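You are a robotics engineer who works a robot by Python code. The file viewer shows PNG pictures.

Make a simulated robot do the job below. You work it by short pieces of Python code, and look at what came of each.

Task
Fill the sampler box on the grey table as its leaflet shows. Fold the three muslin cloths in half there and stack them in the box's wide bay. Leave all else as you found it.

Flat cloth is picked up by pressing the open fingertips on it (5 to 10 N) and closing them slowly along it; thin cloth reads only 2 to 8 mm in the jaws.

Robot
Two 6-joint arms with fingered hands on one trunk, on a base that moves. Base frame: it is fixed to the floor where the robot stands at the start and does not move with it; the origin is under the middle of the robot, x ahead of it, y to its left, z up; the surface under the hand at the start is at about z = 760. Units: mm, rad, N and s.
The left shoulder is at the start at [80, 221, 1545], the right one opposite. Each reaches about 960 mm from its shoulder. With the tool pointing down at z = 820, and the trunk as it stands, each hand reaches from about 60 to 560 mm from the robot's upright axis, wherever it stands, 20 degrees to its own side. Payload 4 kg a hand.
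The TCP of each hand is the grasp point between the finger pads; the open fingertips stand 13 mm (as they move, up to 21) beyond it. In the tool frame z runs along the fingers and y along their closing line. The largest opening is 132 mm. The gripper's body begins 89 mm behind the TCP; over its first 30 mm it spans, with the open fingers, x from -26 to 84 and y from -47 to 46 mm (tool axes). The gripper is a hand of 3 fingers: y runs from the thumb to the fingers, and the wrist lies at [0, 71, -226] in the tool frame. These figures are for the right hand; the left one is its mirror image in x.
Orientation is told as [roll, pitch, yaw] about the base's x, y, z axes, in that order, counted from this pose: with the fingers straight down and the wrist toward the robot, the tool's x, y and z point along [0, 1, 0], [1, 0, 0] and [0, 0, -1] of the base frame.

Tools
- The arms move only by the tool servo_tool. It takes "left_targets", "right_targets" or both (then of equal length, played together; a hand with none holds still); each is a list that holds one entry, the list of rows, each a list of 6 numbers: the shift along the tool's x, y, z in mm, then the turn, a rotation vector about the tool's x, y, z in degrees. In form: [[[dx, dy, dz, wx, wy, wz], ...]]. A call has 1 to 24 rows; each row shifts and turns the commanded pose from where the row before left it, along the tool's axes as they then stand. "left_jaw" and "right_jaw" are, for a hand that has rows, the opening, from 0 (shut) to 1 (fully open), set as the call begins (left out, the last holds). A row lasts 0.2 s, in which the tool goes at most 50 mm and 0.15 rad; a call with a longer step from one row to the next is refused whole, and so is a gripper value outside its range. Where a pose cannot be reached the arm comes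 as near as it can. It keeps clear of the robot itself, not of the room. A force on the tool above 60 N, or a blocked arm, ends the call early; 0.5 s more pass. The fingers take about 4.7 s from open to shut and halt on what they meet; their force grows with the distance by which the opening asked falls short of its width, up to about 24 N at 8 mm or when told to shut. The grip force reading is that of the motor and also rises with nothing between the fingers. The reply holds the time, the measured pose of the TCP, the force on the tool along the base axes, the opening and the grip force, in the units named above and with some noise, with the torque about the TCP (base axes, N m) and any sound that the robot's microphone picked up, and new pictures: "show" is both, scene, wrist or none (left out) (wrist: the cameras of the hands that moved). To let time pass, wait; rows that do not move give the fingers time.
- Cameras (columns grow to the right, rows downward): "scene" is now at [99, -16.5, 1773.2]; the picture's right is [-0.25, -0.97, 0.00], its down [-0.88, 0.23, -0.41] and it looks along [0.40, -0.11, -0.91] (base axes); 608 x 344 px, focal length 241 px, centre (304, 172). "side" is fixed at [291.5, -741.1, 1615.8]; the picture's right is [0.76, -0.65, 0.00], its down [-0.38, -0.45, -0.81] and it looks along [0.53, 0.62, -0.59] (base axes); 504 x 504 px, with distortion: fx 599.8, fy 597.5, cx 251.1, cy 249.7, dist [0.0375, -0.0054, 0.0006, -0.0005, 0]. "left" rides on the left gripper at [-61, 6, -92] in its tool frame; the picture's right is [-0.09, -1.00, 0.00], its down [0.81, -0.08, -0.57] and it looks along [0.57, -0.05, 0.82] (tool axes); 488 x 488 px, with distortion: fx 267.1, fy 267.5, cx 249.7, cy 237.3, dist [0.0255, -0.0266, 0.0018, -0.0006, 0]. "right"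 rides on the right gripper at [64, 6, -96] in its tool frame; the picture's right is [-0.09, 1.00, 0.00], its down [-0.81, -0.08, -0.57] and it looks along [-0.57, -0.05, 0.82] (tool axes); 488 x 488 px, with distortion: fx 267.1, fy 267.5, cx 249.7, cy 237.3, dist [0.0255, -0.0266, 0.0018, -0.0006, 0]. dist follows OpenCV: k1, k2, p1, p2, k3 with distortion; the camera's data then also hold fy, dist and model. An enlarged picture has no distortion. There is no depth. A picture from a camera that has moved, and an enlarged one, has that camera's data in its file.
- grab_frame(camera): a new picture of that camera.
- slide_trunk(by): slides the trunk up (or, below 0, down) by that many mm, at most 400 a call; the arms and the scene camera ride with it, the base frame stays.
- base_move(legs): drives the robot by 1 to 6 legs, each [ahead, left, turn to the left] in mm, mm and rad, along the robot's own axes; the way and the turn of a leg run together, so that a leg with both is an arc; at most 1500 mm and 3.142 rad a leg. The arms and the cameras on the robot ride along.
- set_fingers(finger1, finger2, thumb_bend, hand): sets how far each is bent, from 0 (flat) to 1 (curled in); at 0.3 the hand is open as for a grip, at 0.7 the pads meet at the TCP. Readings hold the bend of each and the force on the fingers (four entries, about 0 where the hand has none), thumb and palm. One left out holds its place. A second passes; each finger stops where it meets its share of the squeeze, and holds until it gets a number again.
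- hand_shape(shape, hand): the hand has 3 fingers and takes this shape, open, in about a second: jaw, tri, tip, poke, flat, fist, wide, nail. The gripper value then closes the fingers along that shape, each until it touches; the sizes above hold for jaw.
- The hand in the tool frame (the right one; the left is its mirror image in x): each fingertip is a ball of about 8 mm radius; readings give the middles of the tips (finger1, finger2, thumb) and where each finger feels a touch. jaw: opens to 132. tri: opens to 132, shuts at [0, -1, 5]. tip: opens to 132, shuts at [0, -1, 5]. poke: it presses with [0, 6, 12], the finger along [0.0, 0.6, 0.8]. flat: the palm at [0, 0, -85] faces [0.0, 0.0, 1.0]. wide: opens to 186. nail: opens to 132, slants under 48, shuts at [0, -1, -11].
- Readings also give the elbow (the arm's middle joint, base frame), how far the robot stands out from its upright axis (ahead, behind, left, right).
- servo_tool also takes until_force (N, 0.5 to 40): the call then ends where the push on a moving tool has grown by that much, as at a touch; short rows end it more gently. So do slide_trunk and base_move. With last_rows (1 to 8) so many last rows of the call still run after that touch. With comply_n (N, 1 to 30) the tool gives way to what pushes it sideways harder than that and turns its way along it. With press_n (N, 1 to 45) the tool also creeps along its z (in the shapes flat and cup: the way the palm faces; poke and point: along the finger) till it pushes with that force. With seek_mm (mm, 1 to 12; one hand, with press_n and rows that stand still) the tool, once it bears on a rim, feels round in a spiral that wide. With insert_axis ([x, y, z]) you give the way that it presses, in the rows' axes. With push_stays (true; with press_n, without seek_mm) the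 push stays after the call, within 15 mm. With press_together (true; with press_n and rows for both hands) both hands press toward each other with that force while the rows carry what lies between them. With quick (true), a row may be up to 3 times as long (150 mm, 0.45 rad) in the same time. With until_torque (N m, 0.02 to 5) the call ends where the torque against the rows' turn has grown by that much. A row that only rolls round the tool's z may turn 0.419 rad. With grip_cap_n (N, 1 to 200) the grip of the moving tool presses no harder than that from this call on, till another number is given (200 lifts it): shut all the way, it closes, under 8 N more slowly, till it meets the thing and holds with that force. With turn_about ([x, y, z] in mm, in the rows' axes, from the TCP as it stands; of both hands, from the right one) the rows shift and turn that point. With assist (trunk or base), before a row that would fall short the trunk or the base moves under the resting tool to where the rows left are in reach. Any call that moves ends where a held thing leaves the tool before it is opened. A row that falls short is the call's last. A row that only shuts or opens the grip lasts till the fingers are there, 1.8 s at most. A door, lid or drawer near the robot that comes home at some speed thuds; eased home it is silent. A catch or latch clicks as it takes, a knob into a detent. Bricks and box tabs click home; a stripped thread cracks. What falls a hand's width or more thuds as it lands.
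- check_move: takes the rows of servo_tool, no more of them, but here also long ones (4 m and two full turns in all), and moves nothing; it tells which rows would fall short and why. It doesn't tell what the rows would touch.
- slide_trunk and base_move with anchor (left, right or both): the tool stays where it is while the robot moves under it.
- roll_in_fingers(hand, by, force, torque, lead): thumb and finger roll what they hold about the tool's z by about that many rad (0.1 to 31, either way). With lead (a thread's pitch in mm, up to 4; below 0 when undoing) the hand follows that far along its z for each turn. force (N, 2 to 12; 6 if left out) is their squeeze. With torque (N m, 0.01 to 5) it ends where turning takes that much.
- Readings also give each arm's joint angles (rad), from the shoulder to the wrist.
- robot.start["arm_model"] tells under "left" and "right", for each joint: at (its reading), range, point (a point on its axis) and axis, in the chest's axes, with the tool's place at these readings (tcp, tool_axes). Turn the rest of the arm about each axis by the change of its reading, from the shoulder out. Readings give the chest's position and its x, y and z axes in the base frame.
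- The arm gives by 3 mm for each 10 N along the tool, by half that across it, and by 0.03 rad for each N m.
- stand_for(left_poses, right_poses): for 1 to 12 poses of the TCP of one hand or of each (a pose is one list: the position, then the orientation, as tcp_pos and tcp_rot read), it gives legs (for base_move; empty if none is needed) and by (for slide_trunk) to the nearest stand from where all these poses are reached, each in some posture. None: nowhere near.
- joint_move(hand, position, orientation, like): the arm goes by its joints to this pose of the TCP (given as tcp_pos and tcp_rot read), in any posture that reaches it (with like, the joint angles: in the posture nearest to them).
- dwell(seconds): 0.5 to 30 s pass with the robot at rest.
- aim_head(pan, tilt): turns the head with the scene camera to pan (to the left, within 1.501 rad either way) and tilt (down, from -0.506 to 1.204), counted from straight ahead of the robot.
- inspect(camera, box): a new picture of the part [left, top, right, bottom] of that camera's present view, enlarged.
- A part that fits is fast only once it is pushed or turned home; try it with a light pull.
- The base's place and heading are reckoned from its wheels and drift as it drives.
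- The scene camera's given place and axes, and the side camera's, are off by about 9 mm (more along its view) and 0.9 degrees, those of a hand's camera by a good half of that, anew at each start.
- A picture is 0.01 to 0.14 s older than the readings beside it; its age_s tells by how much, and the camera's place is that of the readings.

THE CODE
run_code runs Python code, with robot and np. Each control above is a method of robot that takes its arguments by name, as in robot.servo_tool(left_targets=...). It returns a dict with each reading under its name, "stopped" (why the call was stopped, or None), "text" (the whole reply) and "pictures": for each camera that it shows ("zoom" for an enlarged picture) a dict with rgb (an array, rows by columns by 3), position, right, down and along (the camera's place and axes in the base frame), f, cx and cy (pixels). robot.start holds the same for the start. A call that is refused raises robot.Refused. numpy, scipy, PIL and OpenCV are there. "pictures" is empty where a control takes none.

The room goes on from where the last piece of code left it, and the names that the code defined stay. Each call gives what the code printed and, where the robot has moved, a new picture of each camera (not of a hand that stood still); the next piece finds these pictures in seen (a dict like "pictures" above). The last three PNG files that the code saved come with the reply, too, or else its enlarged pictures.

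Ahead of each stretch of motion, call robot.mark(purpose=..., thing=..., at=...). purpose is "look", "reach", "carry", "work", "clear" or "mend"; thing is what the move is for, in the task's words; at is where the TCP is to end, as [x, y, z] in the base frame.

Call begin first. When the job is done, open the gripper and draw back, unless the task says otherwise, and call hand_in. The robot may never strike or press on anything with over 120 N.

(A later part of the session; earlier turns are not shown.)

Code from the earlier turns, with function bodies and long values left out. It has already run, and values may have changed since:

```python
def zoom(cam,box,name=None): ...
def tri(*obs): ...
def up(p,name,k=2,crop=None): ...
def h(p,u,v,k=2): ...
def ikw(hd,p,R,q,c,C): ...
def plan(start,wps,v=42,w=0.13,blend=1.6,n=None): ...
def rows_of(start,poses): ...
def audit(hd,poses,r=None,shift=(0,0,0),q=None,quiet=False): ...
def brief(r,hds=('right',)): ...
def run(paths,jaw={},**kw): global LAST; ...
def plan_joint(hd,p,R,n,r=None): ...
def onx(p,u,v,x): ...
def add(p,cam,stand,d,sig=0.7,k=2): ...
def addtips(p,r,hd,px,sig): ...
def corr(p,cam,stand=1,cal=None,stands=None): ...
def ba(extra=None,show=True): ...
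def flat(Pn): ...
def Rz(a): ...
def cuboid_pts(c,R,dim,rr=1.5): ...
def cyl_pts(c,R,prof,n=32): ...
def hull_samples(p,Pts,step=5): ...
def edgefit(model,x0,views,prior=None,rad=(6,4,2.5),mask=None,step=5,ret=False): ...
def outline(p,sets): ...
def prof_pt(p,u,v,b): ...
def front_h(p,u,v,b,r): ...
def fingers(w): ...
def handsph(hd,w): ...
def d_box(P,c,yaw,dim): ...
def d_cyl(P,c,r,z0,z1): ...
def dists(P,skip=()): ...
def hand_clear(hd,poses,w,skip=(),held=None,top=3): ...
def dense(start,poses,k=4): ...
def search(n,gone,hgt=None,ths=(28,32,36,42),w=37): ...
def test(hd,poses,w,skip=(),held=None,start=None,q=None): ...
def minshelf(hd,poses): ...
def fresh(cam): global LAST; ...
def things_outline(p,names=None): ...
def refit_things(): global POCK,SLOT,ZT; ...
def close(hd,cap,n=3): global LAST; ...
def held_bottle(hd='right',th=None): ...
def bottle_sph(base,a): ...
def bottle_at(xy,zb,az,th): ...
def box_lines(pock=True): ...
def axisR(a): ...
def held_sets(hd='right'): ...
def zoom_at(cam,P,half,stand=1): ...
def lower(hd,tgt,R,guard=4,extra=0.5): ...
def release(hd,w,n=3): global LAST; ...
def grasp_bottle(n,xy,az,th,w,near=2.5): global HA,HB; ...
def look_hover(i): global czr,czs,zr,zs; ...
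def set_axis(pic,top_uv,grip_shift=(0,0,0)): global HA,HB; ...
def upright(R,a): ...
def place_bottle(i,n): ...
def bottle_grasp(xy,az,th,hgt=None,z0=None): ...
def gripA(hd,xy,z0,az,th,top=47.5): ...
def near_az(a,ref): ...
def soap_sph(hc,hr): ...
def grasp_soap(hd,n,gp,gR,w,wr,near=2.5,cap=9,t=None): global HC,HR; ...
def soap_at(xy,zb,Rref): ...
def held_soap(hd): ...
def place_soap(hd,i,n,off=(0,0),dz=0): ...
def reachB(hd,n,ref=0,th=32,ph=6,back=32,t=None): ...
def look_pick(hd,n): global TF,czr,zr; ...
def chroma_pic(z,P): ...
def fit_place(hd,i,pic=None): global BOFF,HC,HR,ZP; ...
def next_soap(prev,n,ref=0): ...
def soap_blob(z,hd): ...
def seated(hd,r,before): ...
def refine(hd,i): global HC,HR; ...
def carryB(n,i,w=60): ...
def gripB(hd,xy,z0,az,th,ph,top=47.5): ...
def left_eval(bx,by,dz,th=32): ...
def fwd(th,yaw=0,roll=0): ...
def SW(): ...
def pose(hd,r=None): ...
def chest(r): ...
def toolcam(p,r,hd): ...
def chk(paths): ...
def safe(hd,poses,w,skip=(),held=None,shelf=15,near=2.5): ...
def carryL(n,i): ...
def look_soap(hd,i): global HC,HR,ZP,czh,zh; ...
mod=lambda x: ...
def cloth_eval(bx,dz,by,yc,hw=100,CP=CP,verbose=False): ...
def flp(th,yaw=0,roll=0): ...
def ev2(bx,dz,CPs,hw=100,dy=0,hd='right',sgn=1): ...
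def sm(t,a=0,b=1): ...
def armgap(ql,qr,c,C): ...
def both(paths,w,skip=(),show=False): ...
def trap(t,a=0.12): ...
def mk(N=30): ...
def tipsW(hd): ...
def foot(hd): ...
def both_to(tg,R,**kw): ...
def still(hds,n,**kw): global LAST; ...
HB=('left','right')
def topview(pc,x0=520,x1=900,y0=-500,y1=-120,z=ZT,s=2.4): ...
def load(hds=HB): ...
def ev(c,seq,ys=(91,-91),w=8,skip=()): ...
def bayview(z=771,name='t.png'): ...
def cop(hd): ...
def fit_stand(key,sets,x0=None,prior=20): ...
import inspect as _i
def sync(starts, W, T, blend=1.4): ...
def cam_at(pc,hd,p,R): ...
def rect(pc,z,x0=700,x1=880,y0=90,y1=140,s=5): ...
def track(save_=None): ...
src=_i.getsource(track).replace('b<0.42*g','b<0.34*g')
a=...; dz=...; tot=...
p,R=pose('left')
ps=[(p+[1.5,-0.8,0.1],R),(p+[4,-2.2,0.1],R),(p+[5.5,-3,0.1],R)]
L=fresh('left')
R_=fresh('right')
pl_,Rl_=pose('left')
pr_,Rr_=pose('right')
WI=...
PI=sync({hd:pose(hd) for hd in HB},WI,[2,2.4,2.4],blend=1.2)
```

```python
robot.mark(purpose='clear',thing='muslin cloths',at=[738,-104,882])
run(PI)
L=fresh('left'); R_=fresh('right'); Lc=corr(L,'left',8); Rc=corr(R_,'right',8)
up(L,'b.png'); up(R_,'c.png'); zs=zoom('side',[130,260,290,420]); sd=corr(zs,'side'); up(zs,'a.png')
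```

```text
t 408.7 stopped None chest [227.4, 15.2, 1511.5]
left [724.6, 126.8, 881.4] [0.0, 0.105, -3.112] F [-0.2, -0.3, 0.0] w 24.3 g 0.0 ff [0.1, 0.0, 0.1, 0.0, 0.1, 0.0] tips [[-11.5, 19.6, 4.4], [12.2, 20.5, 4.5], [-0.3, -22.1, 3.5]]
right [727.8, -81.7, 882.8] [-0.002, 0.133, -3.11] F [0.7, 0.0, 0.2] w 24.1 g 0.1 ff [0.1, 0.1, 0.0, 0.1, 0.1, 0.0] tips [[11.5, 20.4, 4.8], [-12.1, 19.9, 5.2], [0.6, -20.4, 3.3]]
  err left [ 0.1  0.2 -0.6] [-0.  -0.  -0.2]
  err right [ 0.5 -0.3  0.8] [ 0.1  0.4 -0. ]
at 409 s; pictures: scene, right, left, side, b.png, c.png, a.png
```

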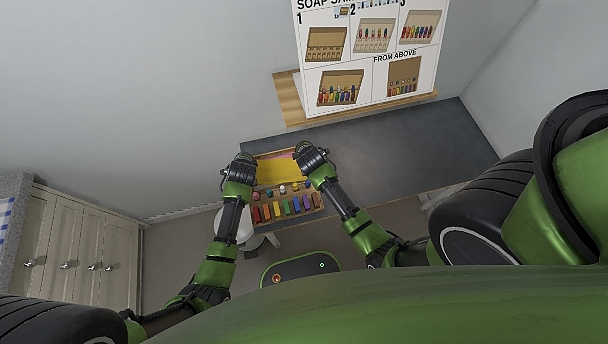

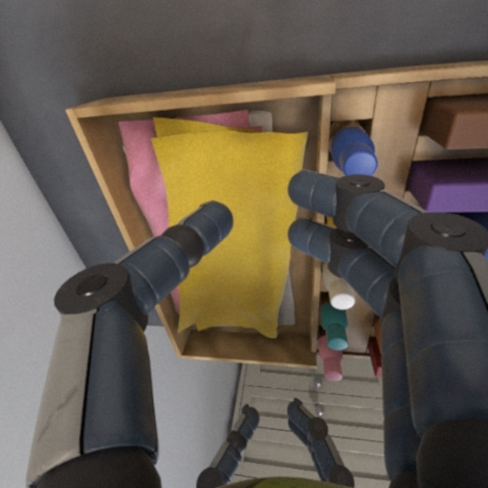

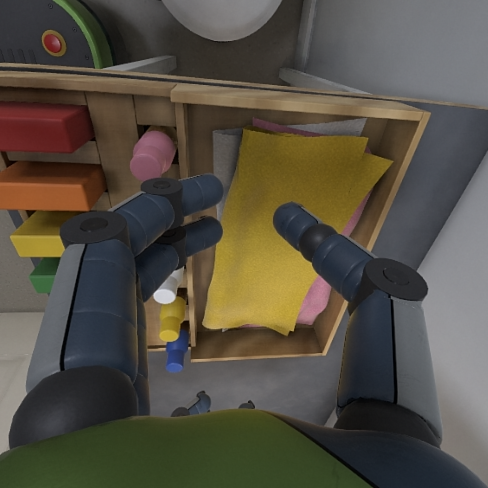

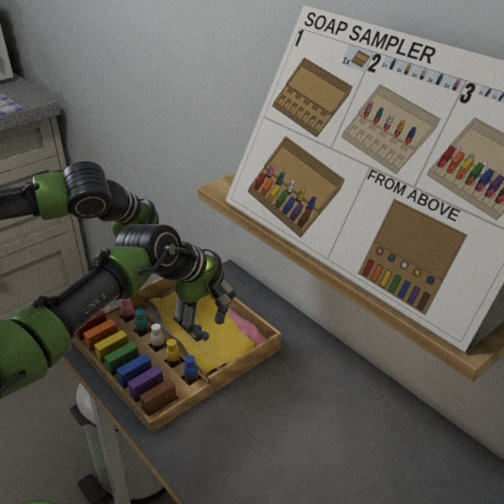

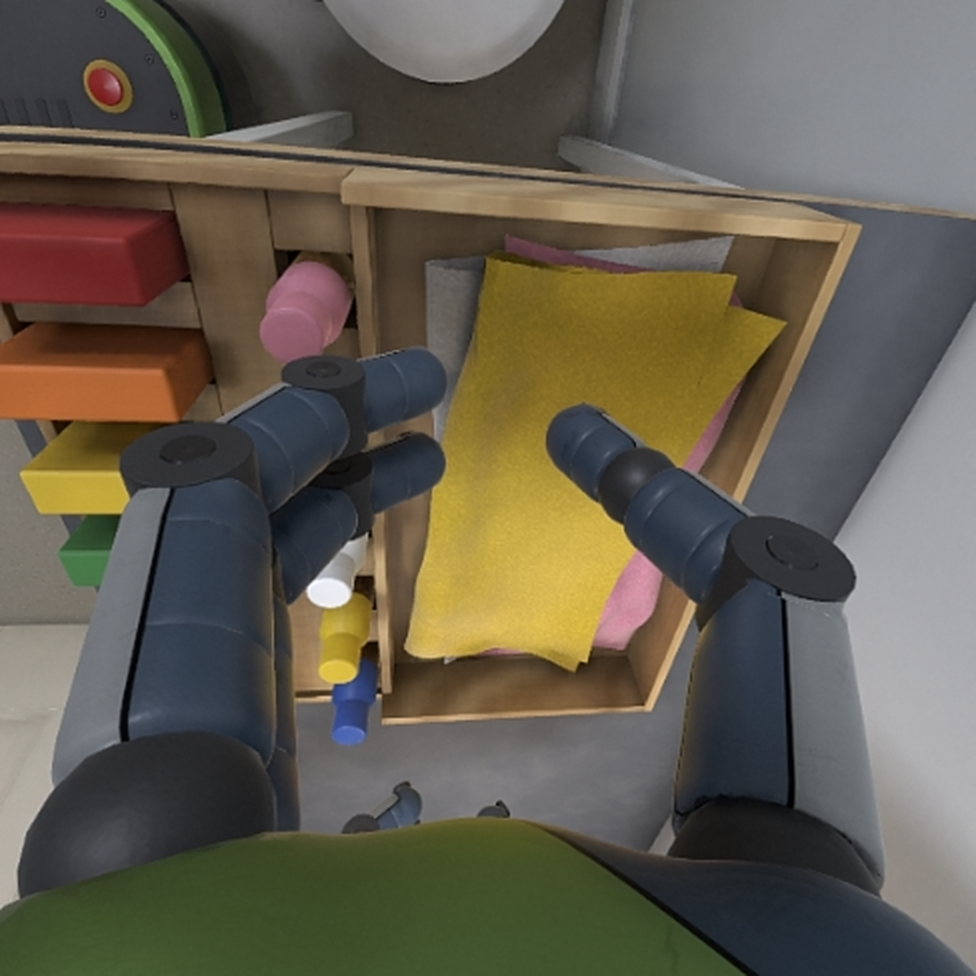

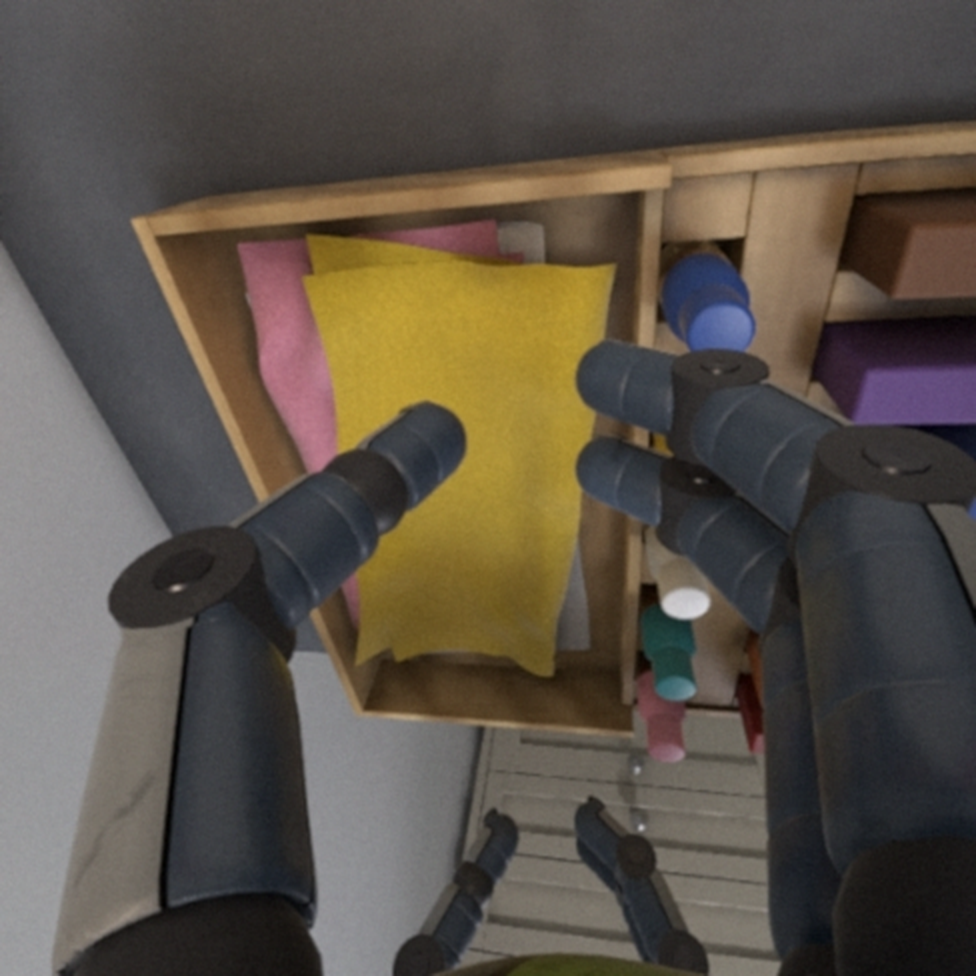

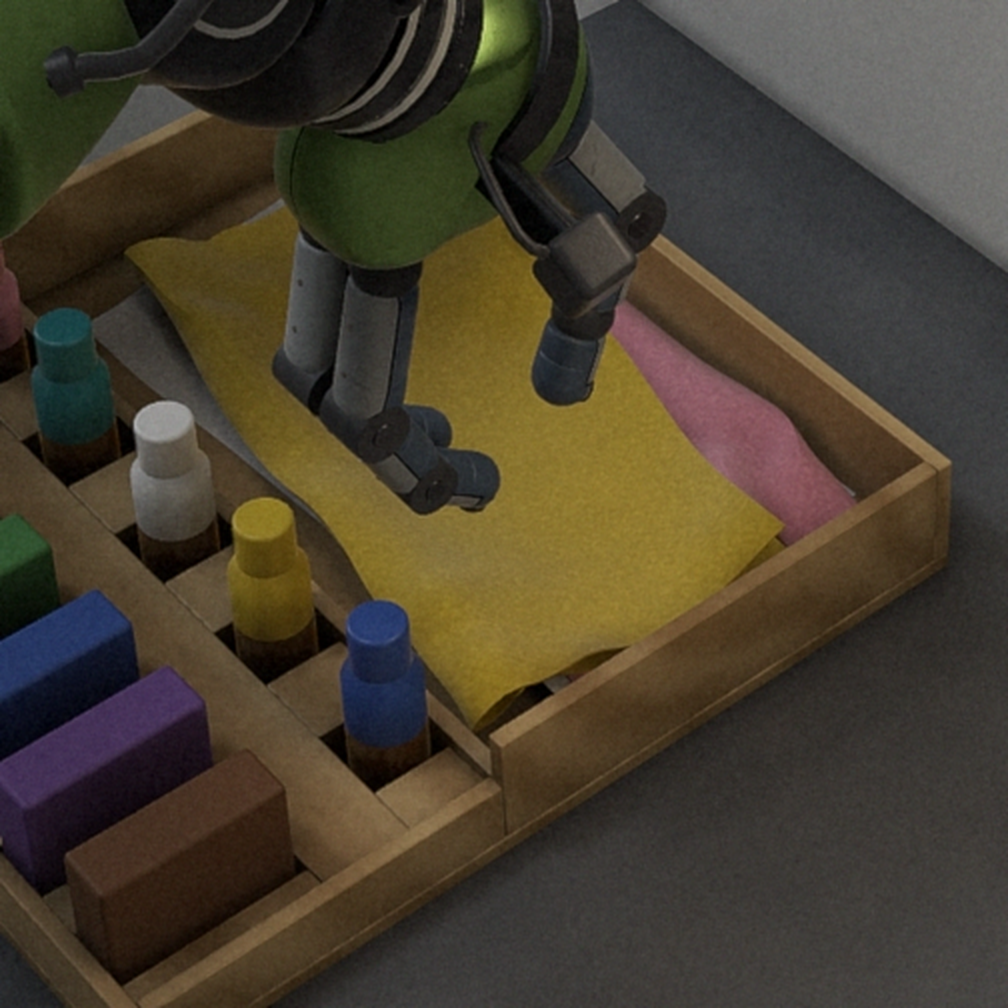

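```python
A=tri(h(Lc,737,275),h(Rc,396,662)); B=tri(h(Lc,786,322),h(Rc,357,666)); Ct=tri(h(Rc,303,277),h(Lc,587,662)); Cb=tri(h(Rc,306,235),h(Lc,576,672))
print(A,B,np.linalg.norm(A[0]-B[0])); print(Ct,Cb,np.linalg.norm(Ct[0]-Cb[0]))
print('fold ends',tri(h(Rc,616,265),h(sd,476,728)),tri(h(Lc,486,256),h(sd,126,250)))
WJ={'left':[((715,112,902),flp(7)),((615,135,925),flp(6,4))],'right':[((712,-110,902),flp(9)),((615,-125,925),flp(6,-4))]}
PJ=sync({hd:pose(hd) for hd in HB},WJ,[3,8],blend=2)
both(PJ,132,skip=('table',))
bayview(780,'t.png')
```

```text
(array([846.7, 121. , 782.1]), [1.4, 1.4]) (array([865.1, 107.9, 795.7]), [1.0, 1.0]) 26.381852396121218
(array([ 829.3, -119.6,  788.4]), [1.2, 1.2]) (array([ 824.8, -133.4,  786. ]), [1.1, 1.1]) 14.611622560643974
fold ends (array([ 715.5, -112.3,  771.8]), [0.6, 0.6]) (array([745.4, 122.2, 785.3]), [0.7, 0.7])
rows 13 ikerr 0.0 margin 0.32 dq 0.05 armgap 95 {'shelf': 51, 'leaf': 76, 'wall': 204, 'wallR': 661}
   left step 13.1 0.5 [('pink bottle', 27.9), ('teal bottle', 40.1), ('red soap', 49.7)]
   right step 12.6 0.6 [('blue bottle', 29.3), ('yellow bottle', 41.1), ('brown soap', 47.5)]
   check_move True
at 409 s; pictures: scene, side, t.png
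```

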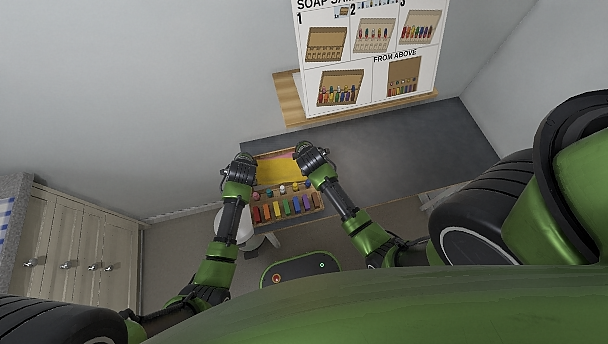

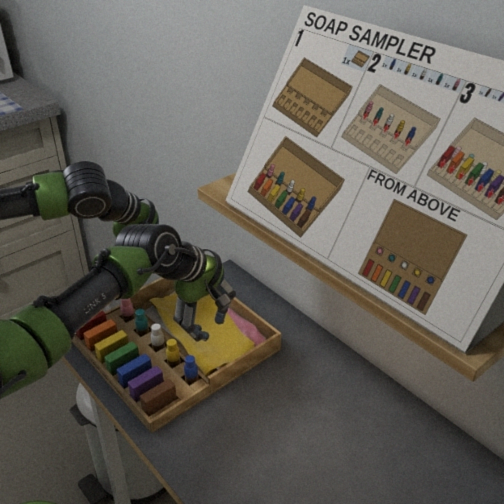

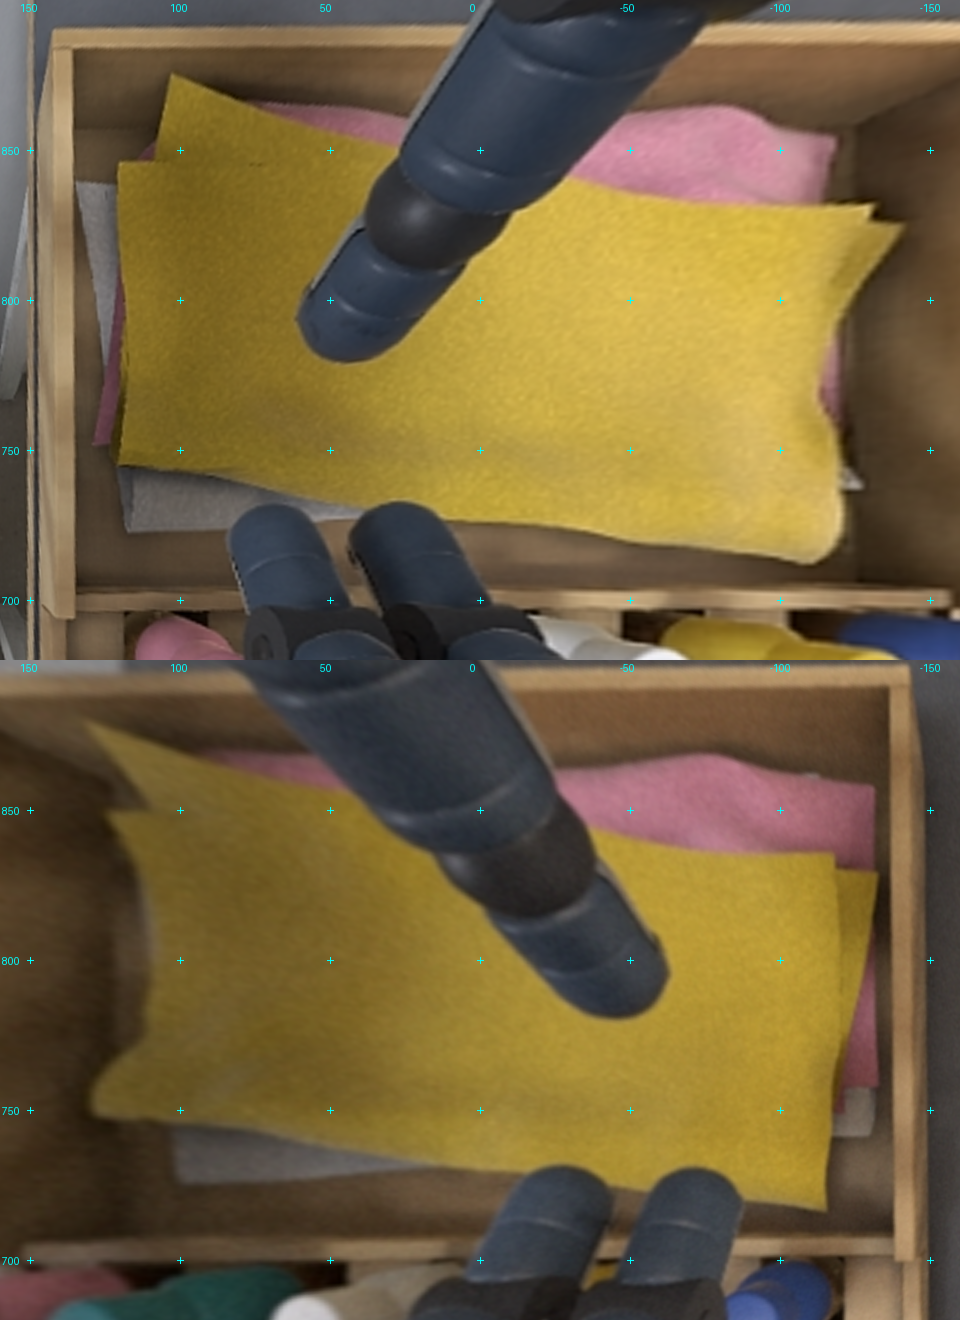

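```python
WJ={'left':[((715,112,904),flp(7)),((530,140,945),flp(6,4))],'right':[((712,-110,904),flp(9)),((530,-125,945),flp(6,-4))]}
PJ=sync({hd:pose(hd) for hd in HB},WJ,[3,11],blend=2)
if both(PJ,132,skip=('table',)):
    robot.mark(purpose='clear',thing='sampler box',at=[530,-125,945])
    run(PJ,jaw={'left':1.0,'right':1.0})
    zz,zc=zoom_at('scene',[720,0,790],42,8); up(zz,'a.png')
    zs=zoom('side',[60,240,300,480]); up(zs,'b.png')
    zq=zoom('side',[345,190,475,320]); up(zq,'c.png')
```

```text
rows 16 ikerr 0.0 margin 0.32 dq 0.06 armgap 95 {'shelf': 51, 'leaf': 76, 'wall': 204, 'wallR': 590}
   left step 17.4 0.4 [('pink bottle', 28.0), ('teal bottle', 40.2), ('red soap', 49.8)]
   right step 17.0 0.5 [('blue bottle', 29.3), ('yellow bottle', 41.1), ('brown soap', 47.6)]
   check_move True
t 413.0 stopped None chest [225.1, 15.1, 1511.5]
left [511.0, 155.5, 944.5] [-0.002, 0.112, -3.042] F [-0.5, -0.4, -0.4] w 131.1 g 0.0 ff [0.1, 0.0, 0.0, 0.0, 0.1, 0.0] tips [[-11.8, 74.1, 5.3], [11.4, 74.0, 5.9], [0.4, -75.2, 4.2]]
right [518.9, -109.3, 944.8] [0.007, 0.108, 3.11] F [1.2, -0.3, -0.1] w 131.7 g 0.0 ff [0.0, 0.0, 0.1, 0.0, 0.1, 0.0] tips [[11.7, 73.7, 5.3], [-11.8, 73.7, 5.1], [-0.4, -74.6, 4.3]]
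  err left [-0.5 -0.2 -0.5] [ 0.1 -0.4 -0.1]
  err right [-1.1 -0.1 -0.2] [-0.4 -0.2  0.3]
at 413 s; pictures: scene, right, left, side, a.png, b.png, c.png
```

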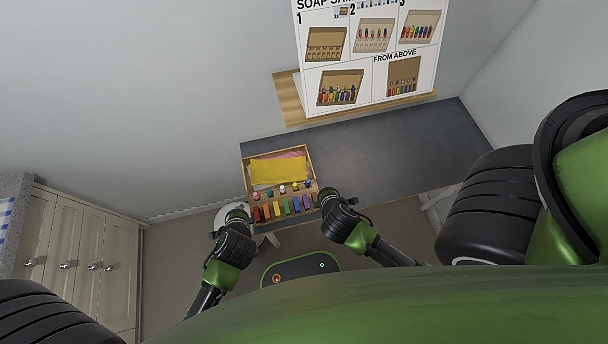

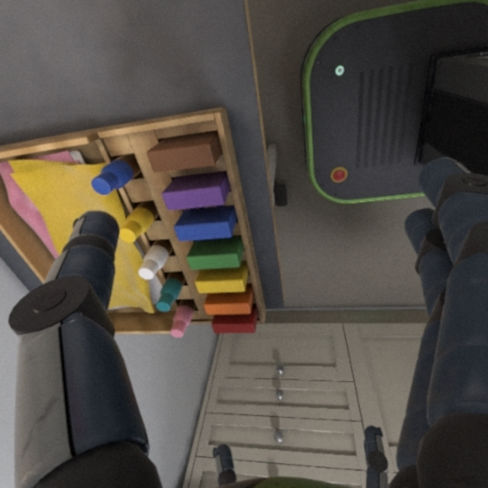

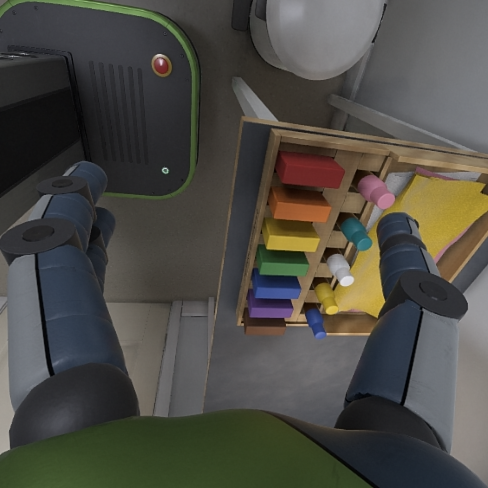

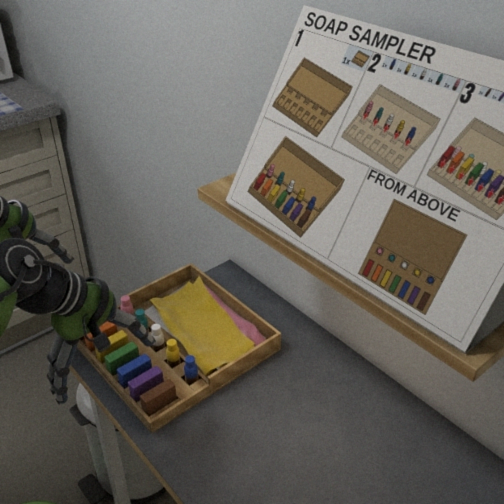

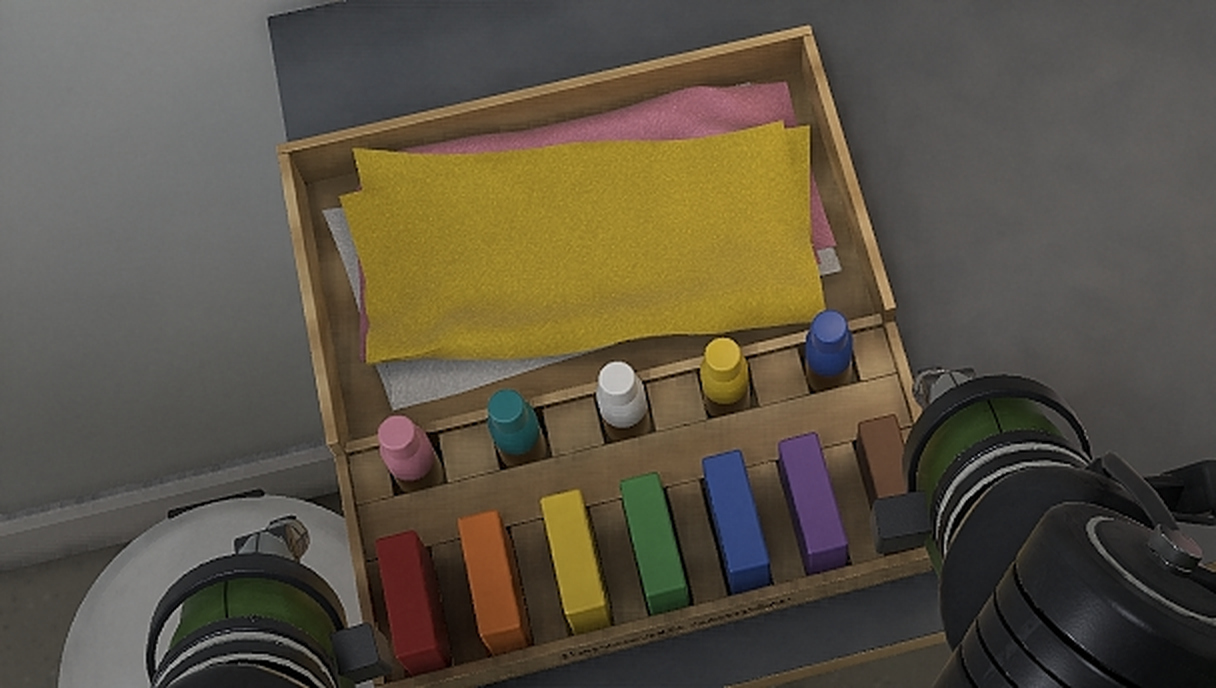

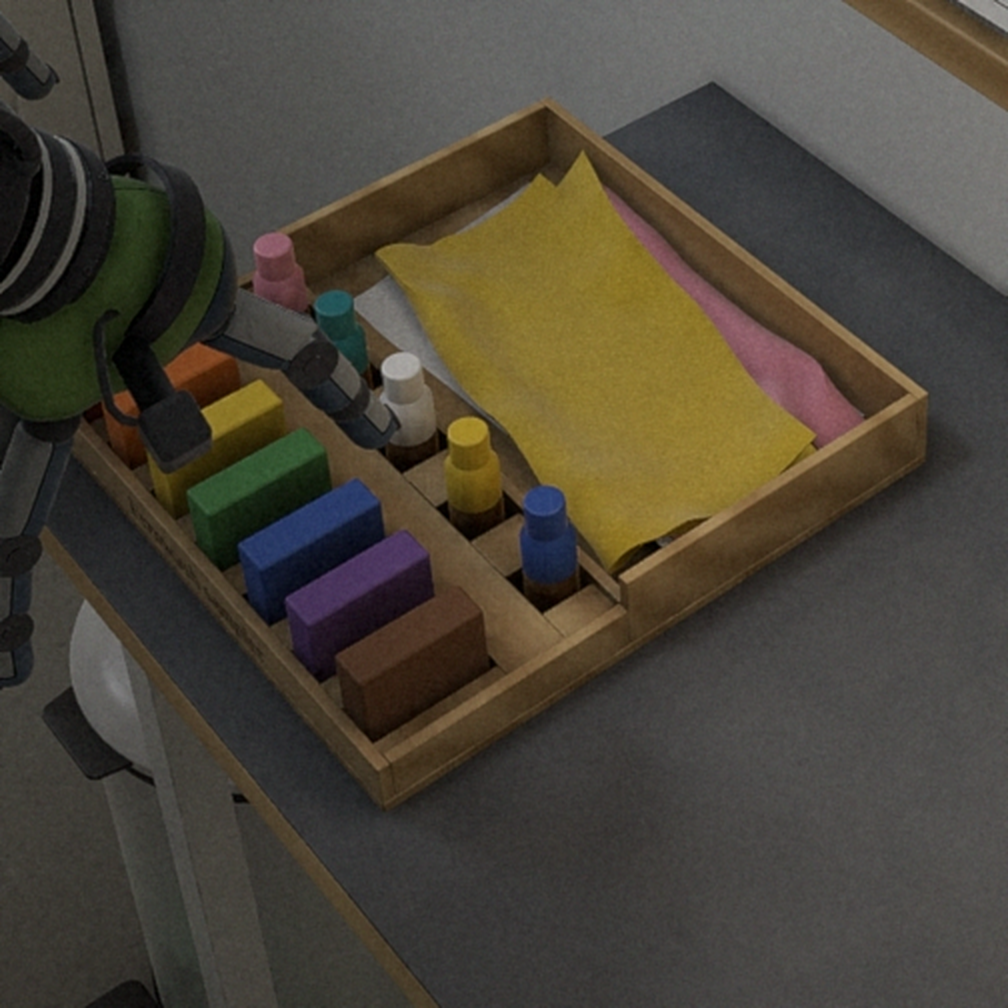

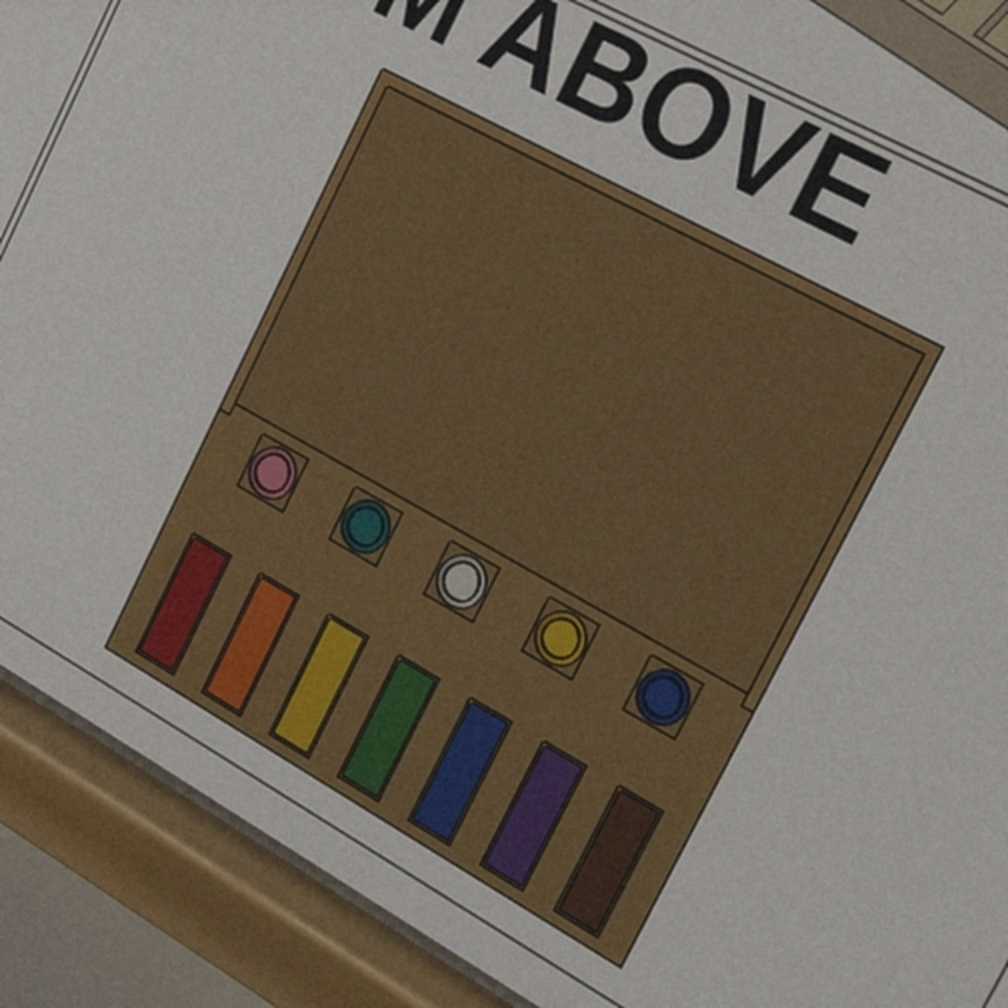

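```python
zz,zc=zoom_at('scene',[573,0,775],12,8); up(zz,'a.png')
zq=zoom('scene',[270,0,470,113]); up(zq,'b.png')
```

```text
at 413 s; pictures: a.png, b.png
```

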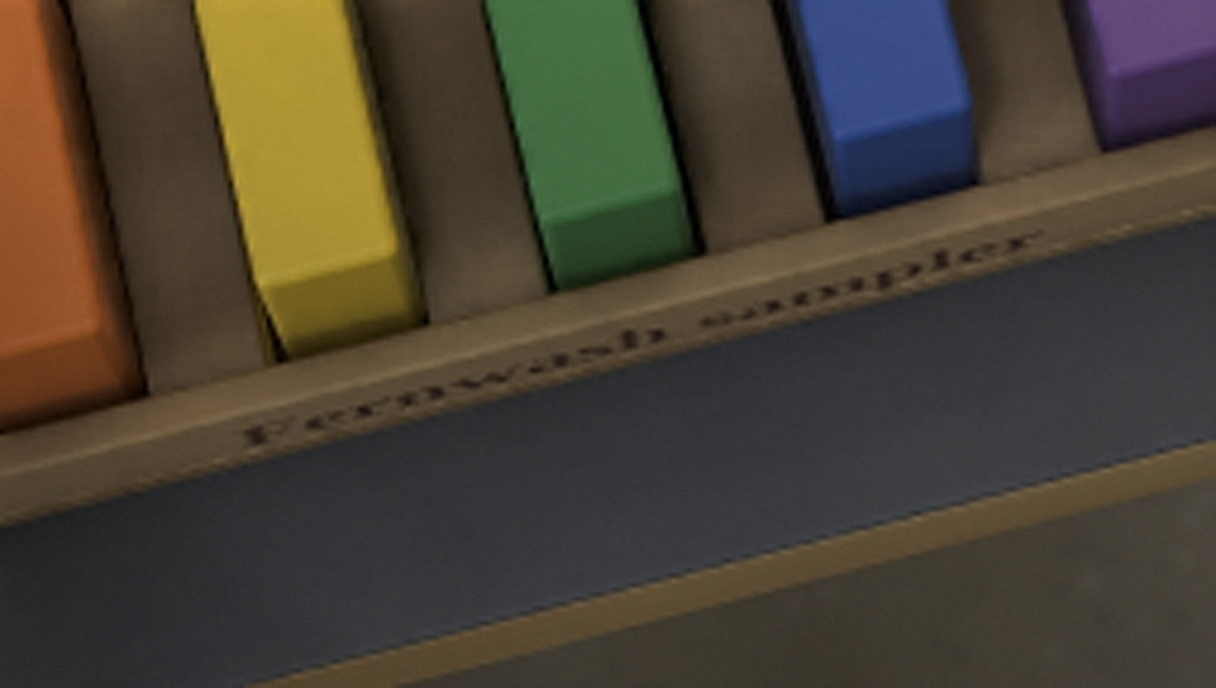

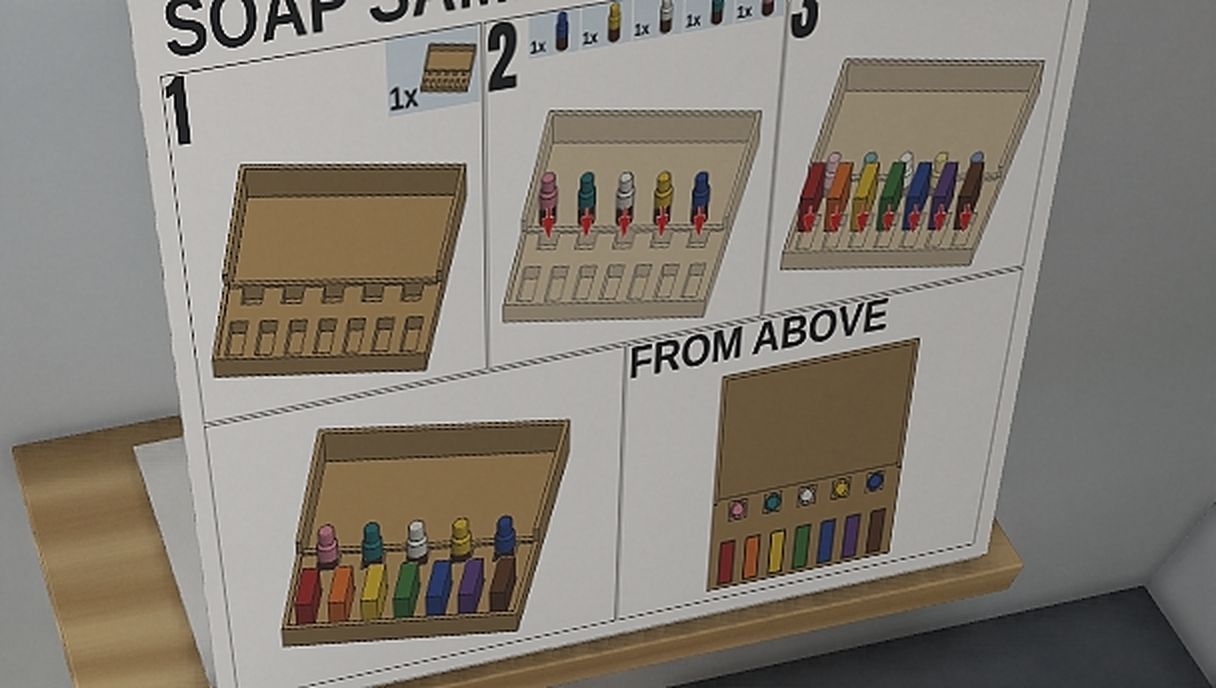

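Request:
hand_in()

```text
Handed in.
```

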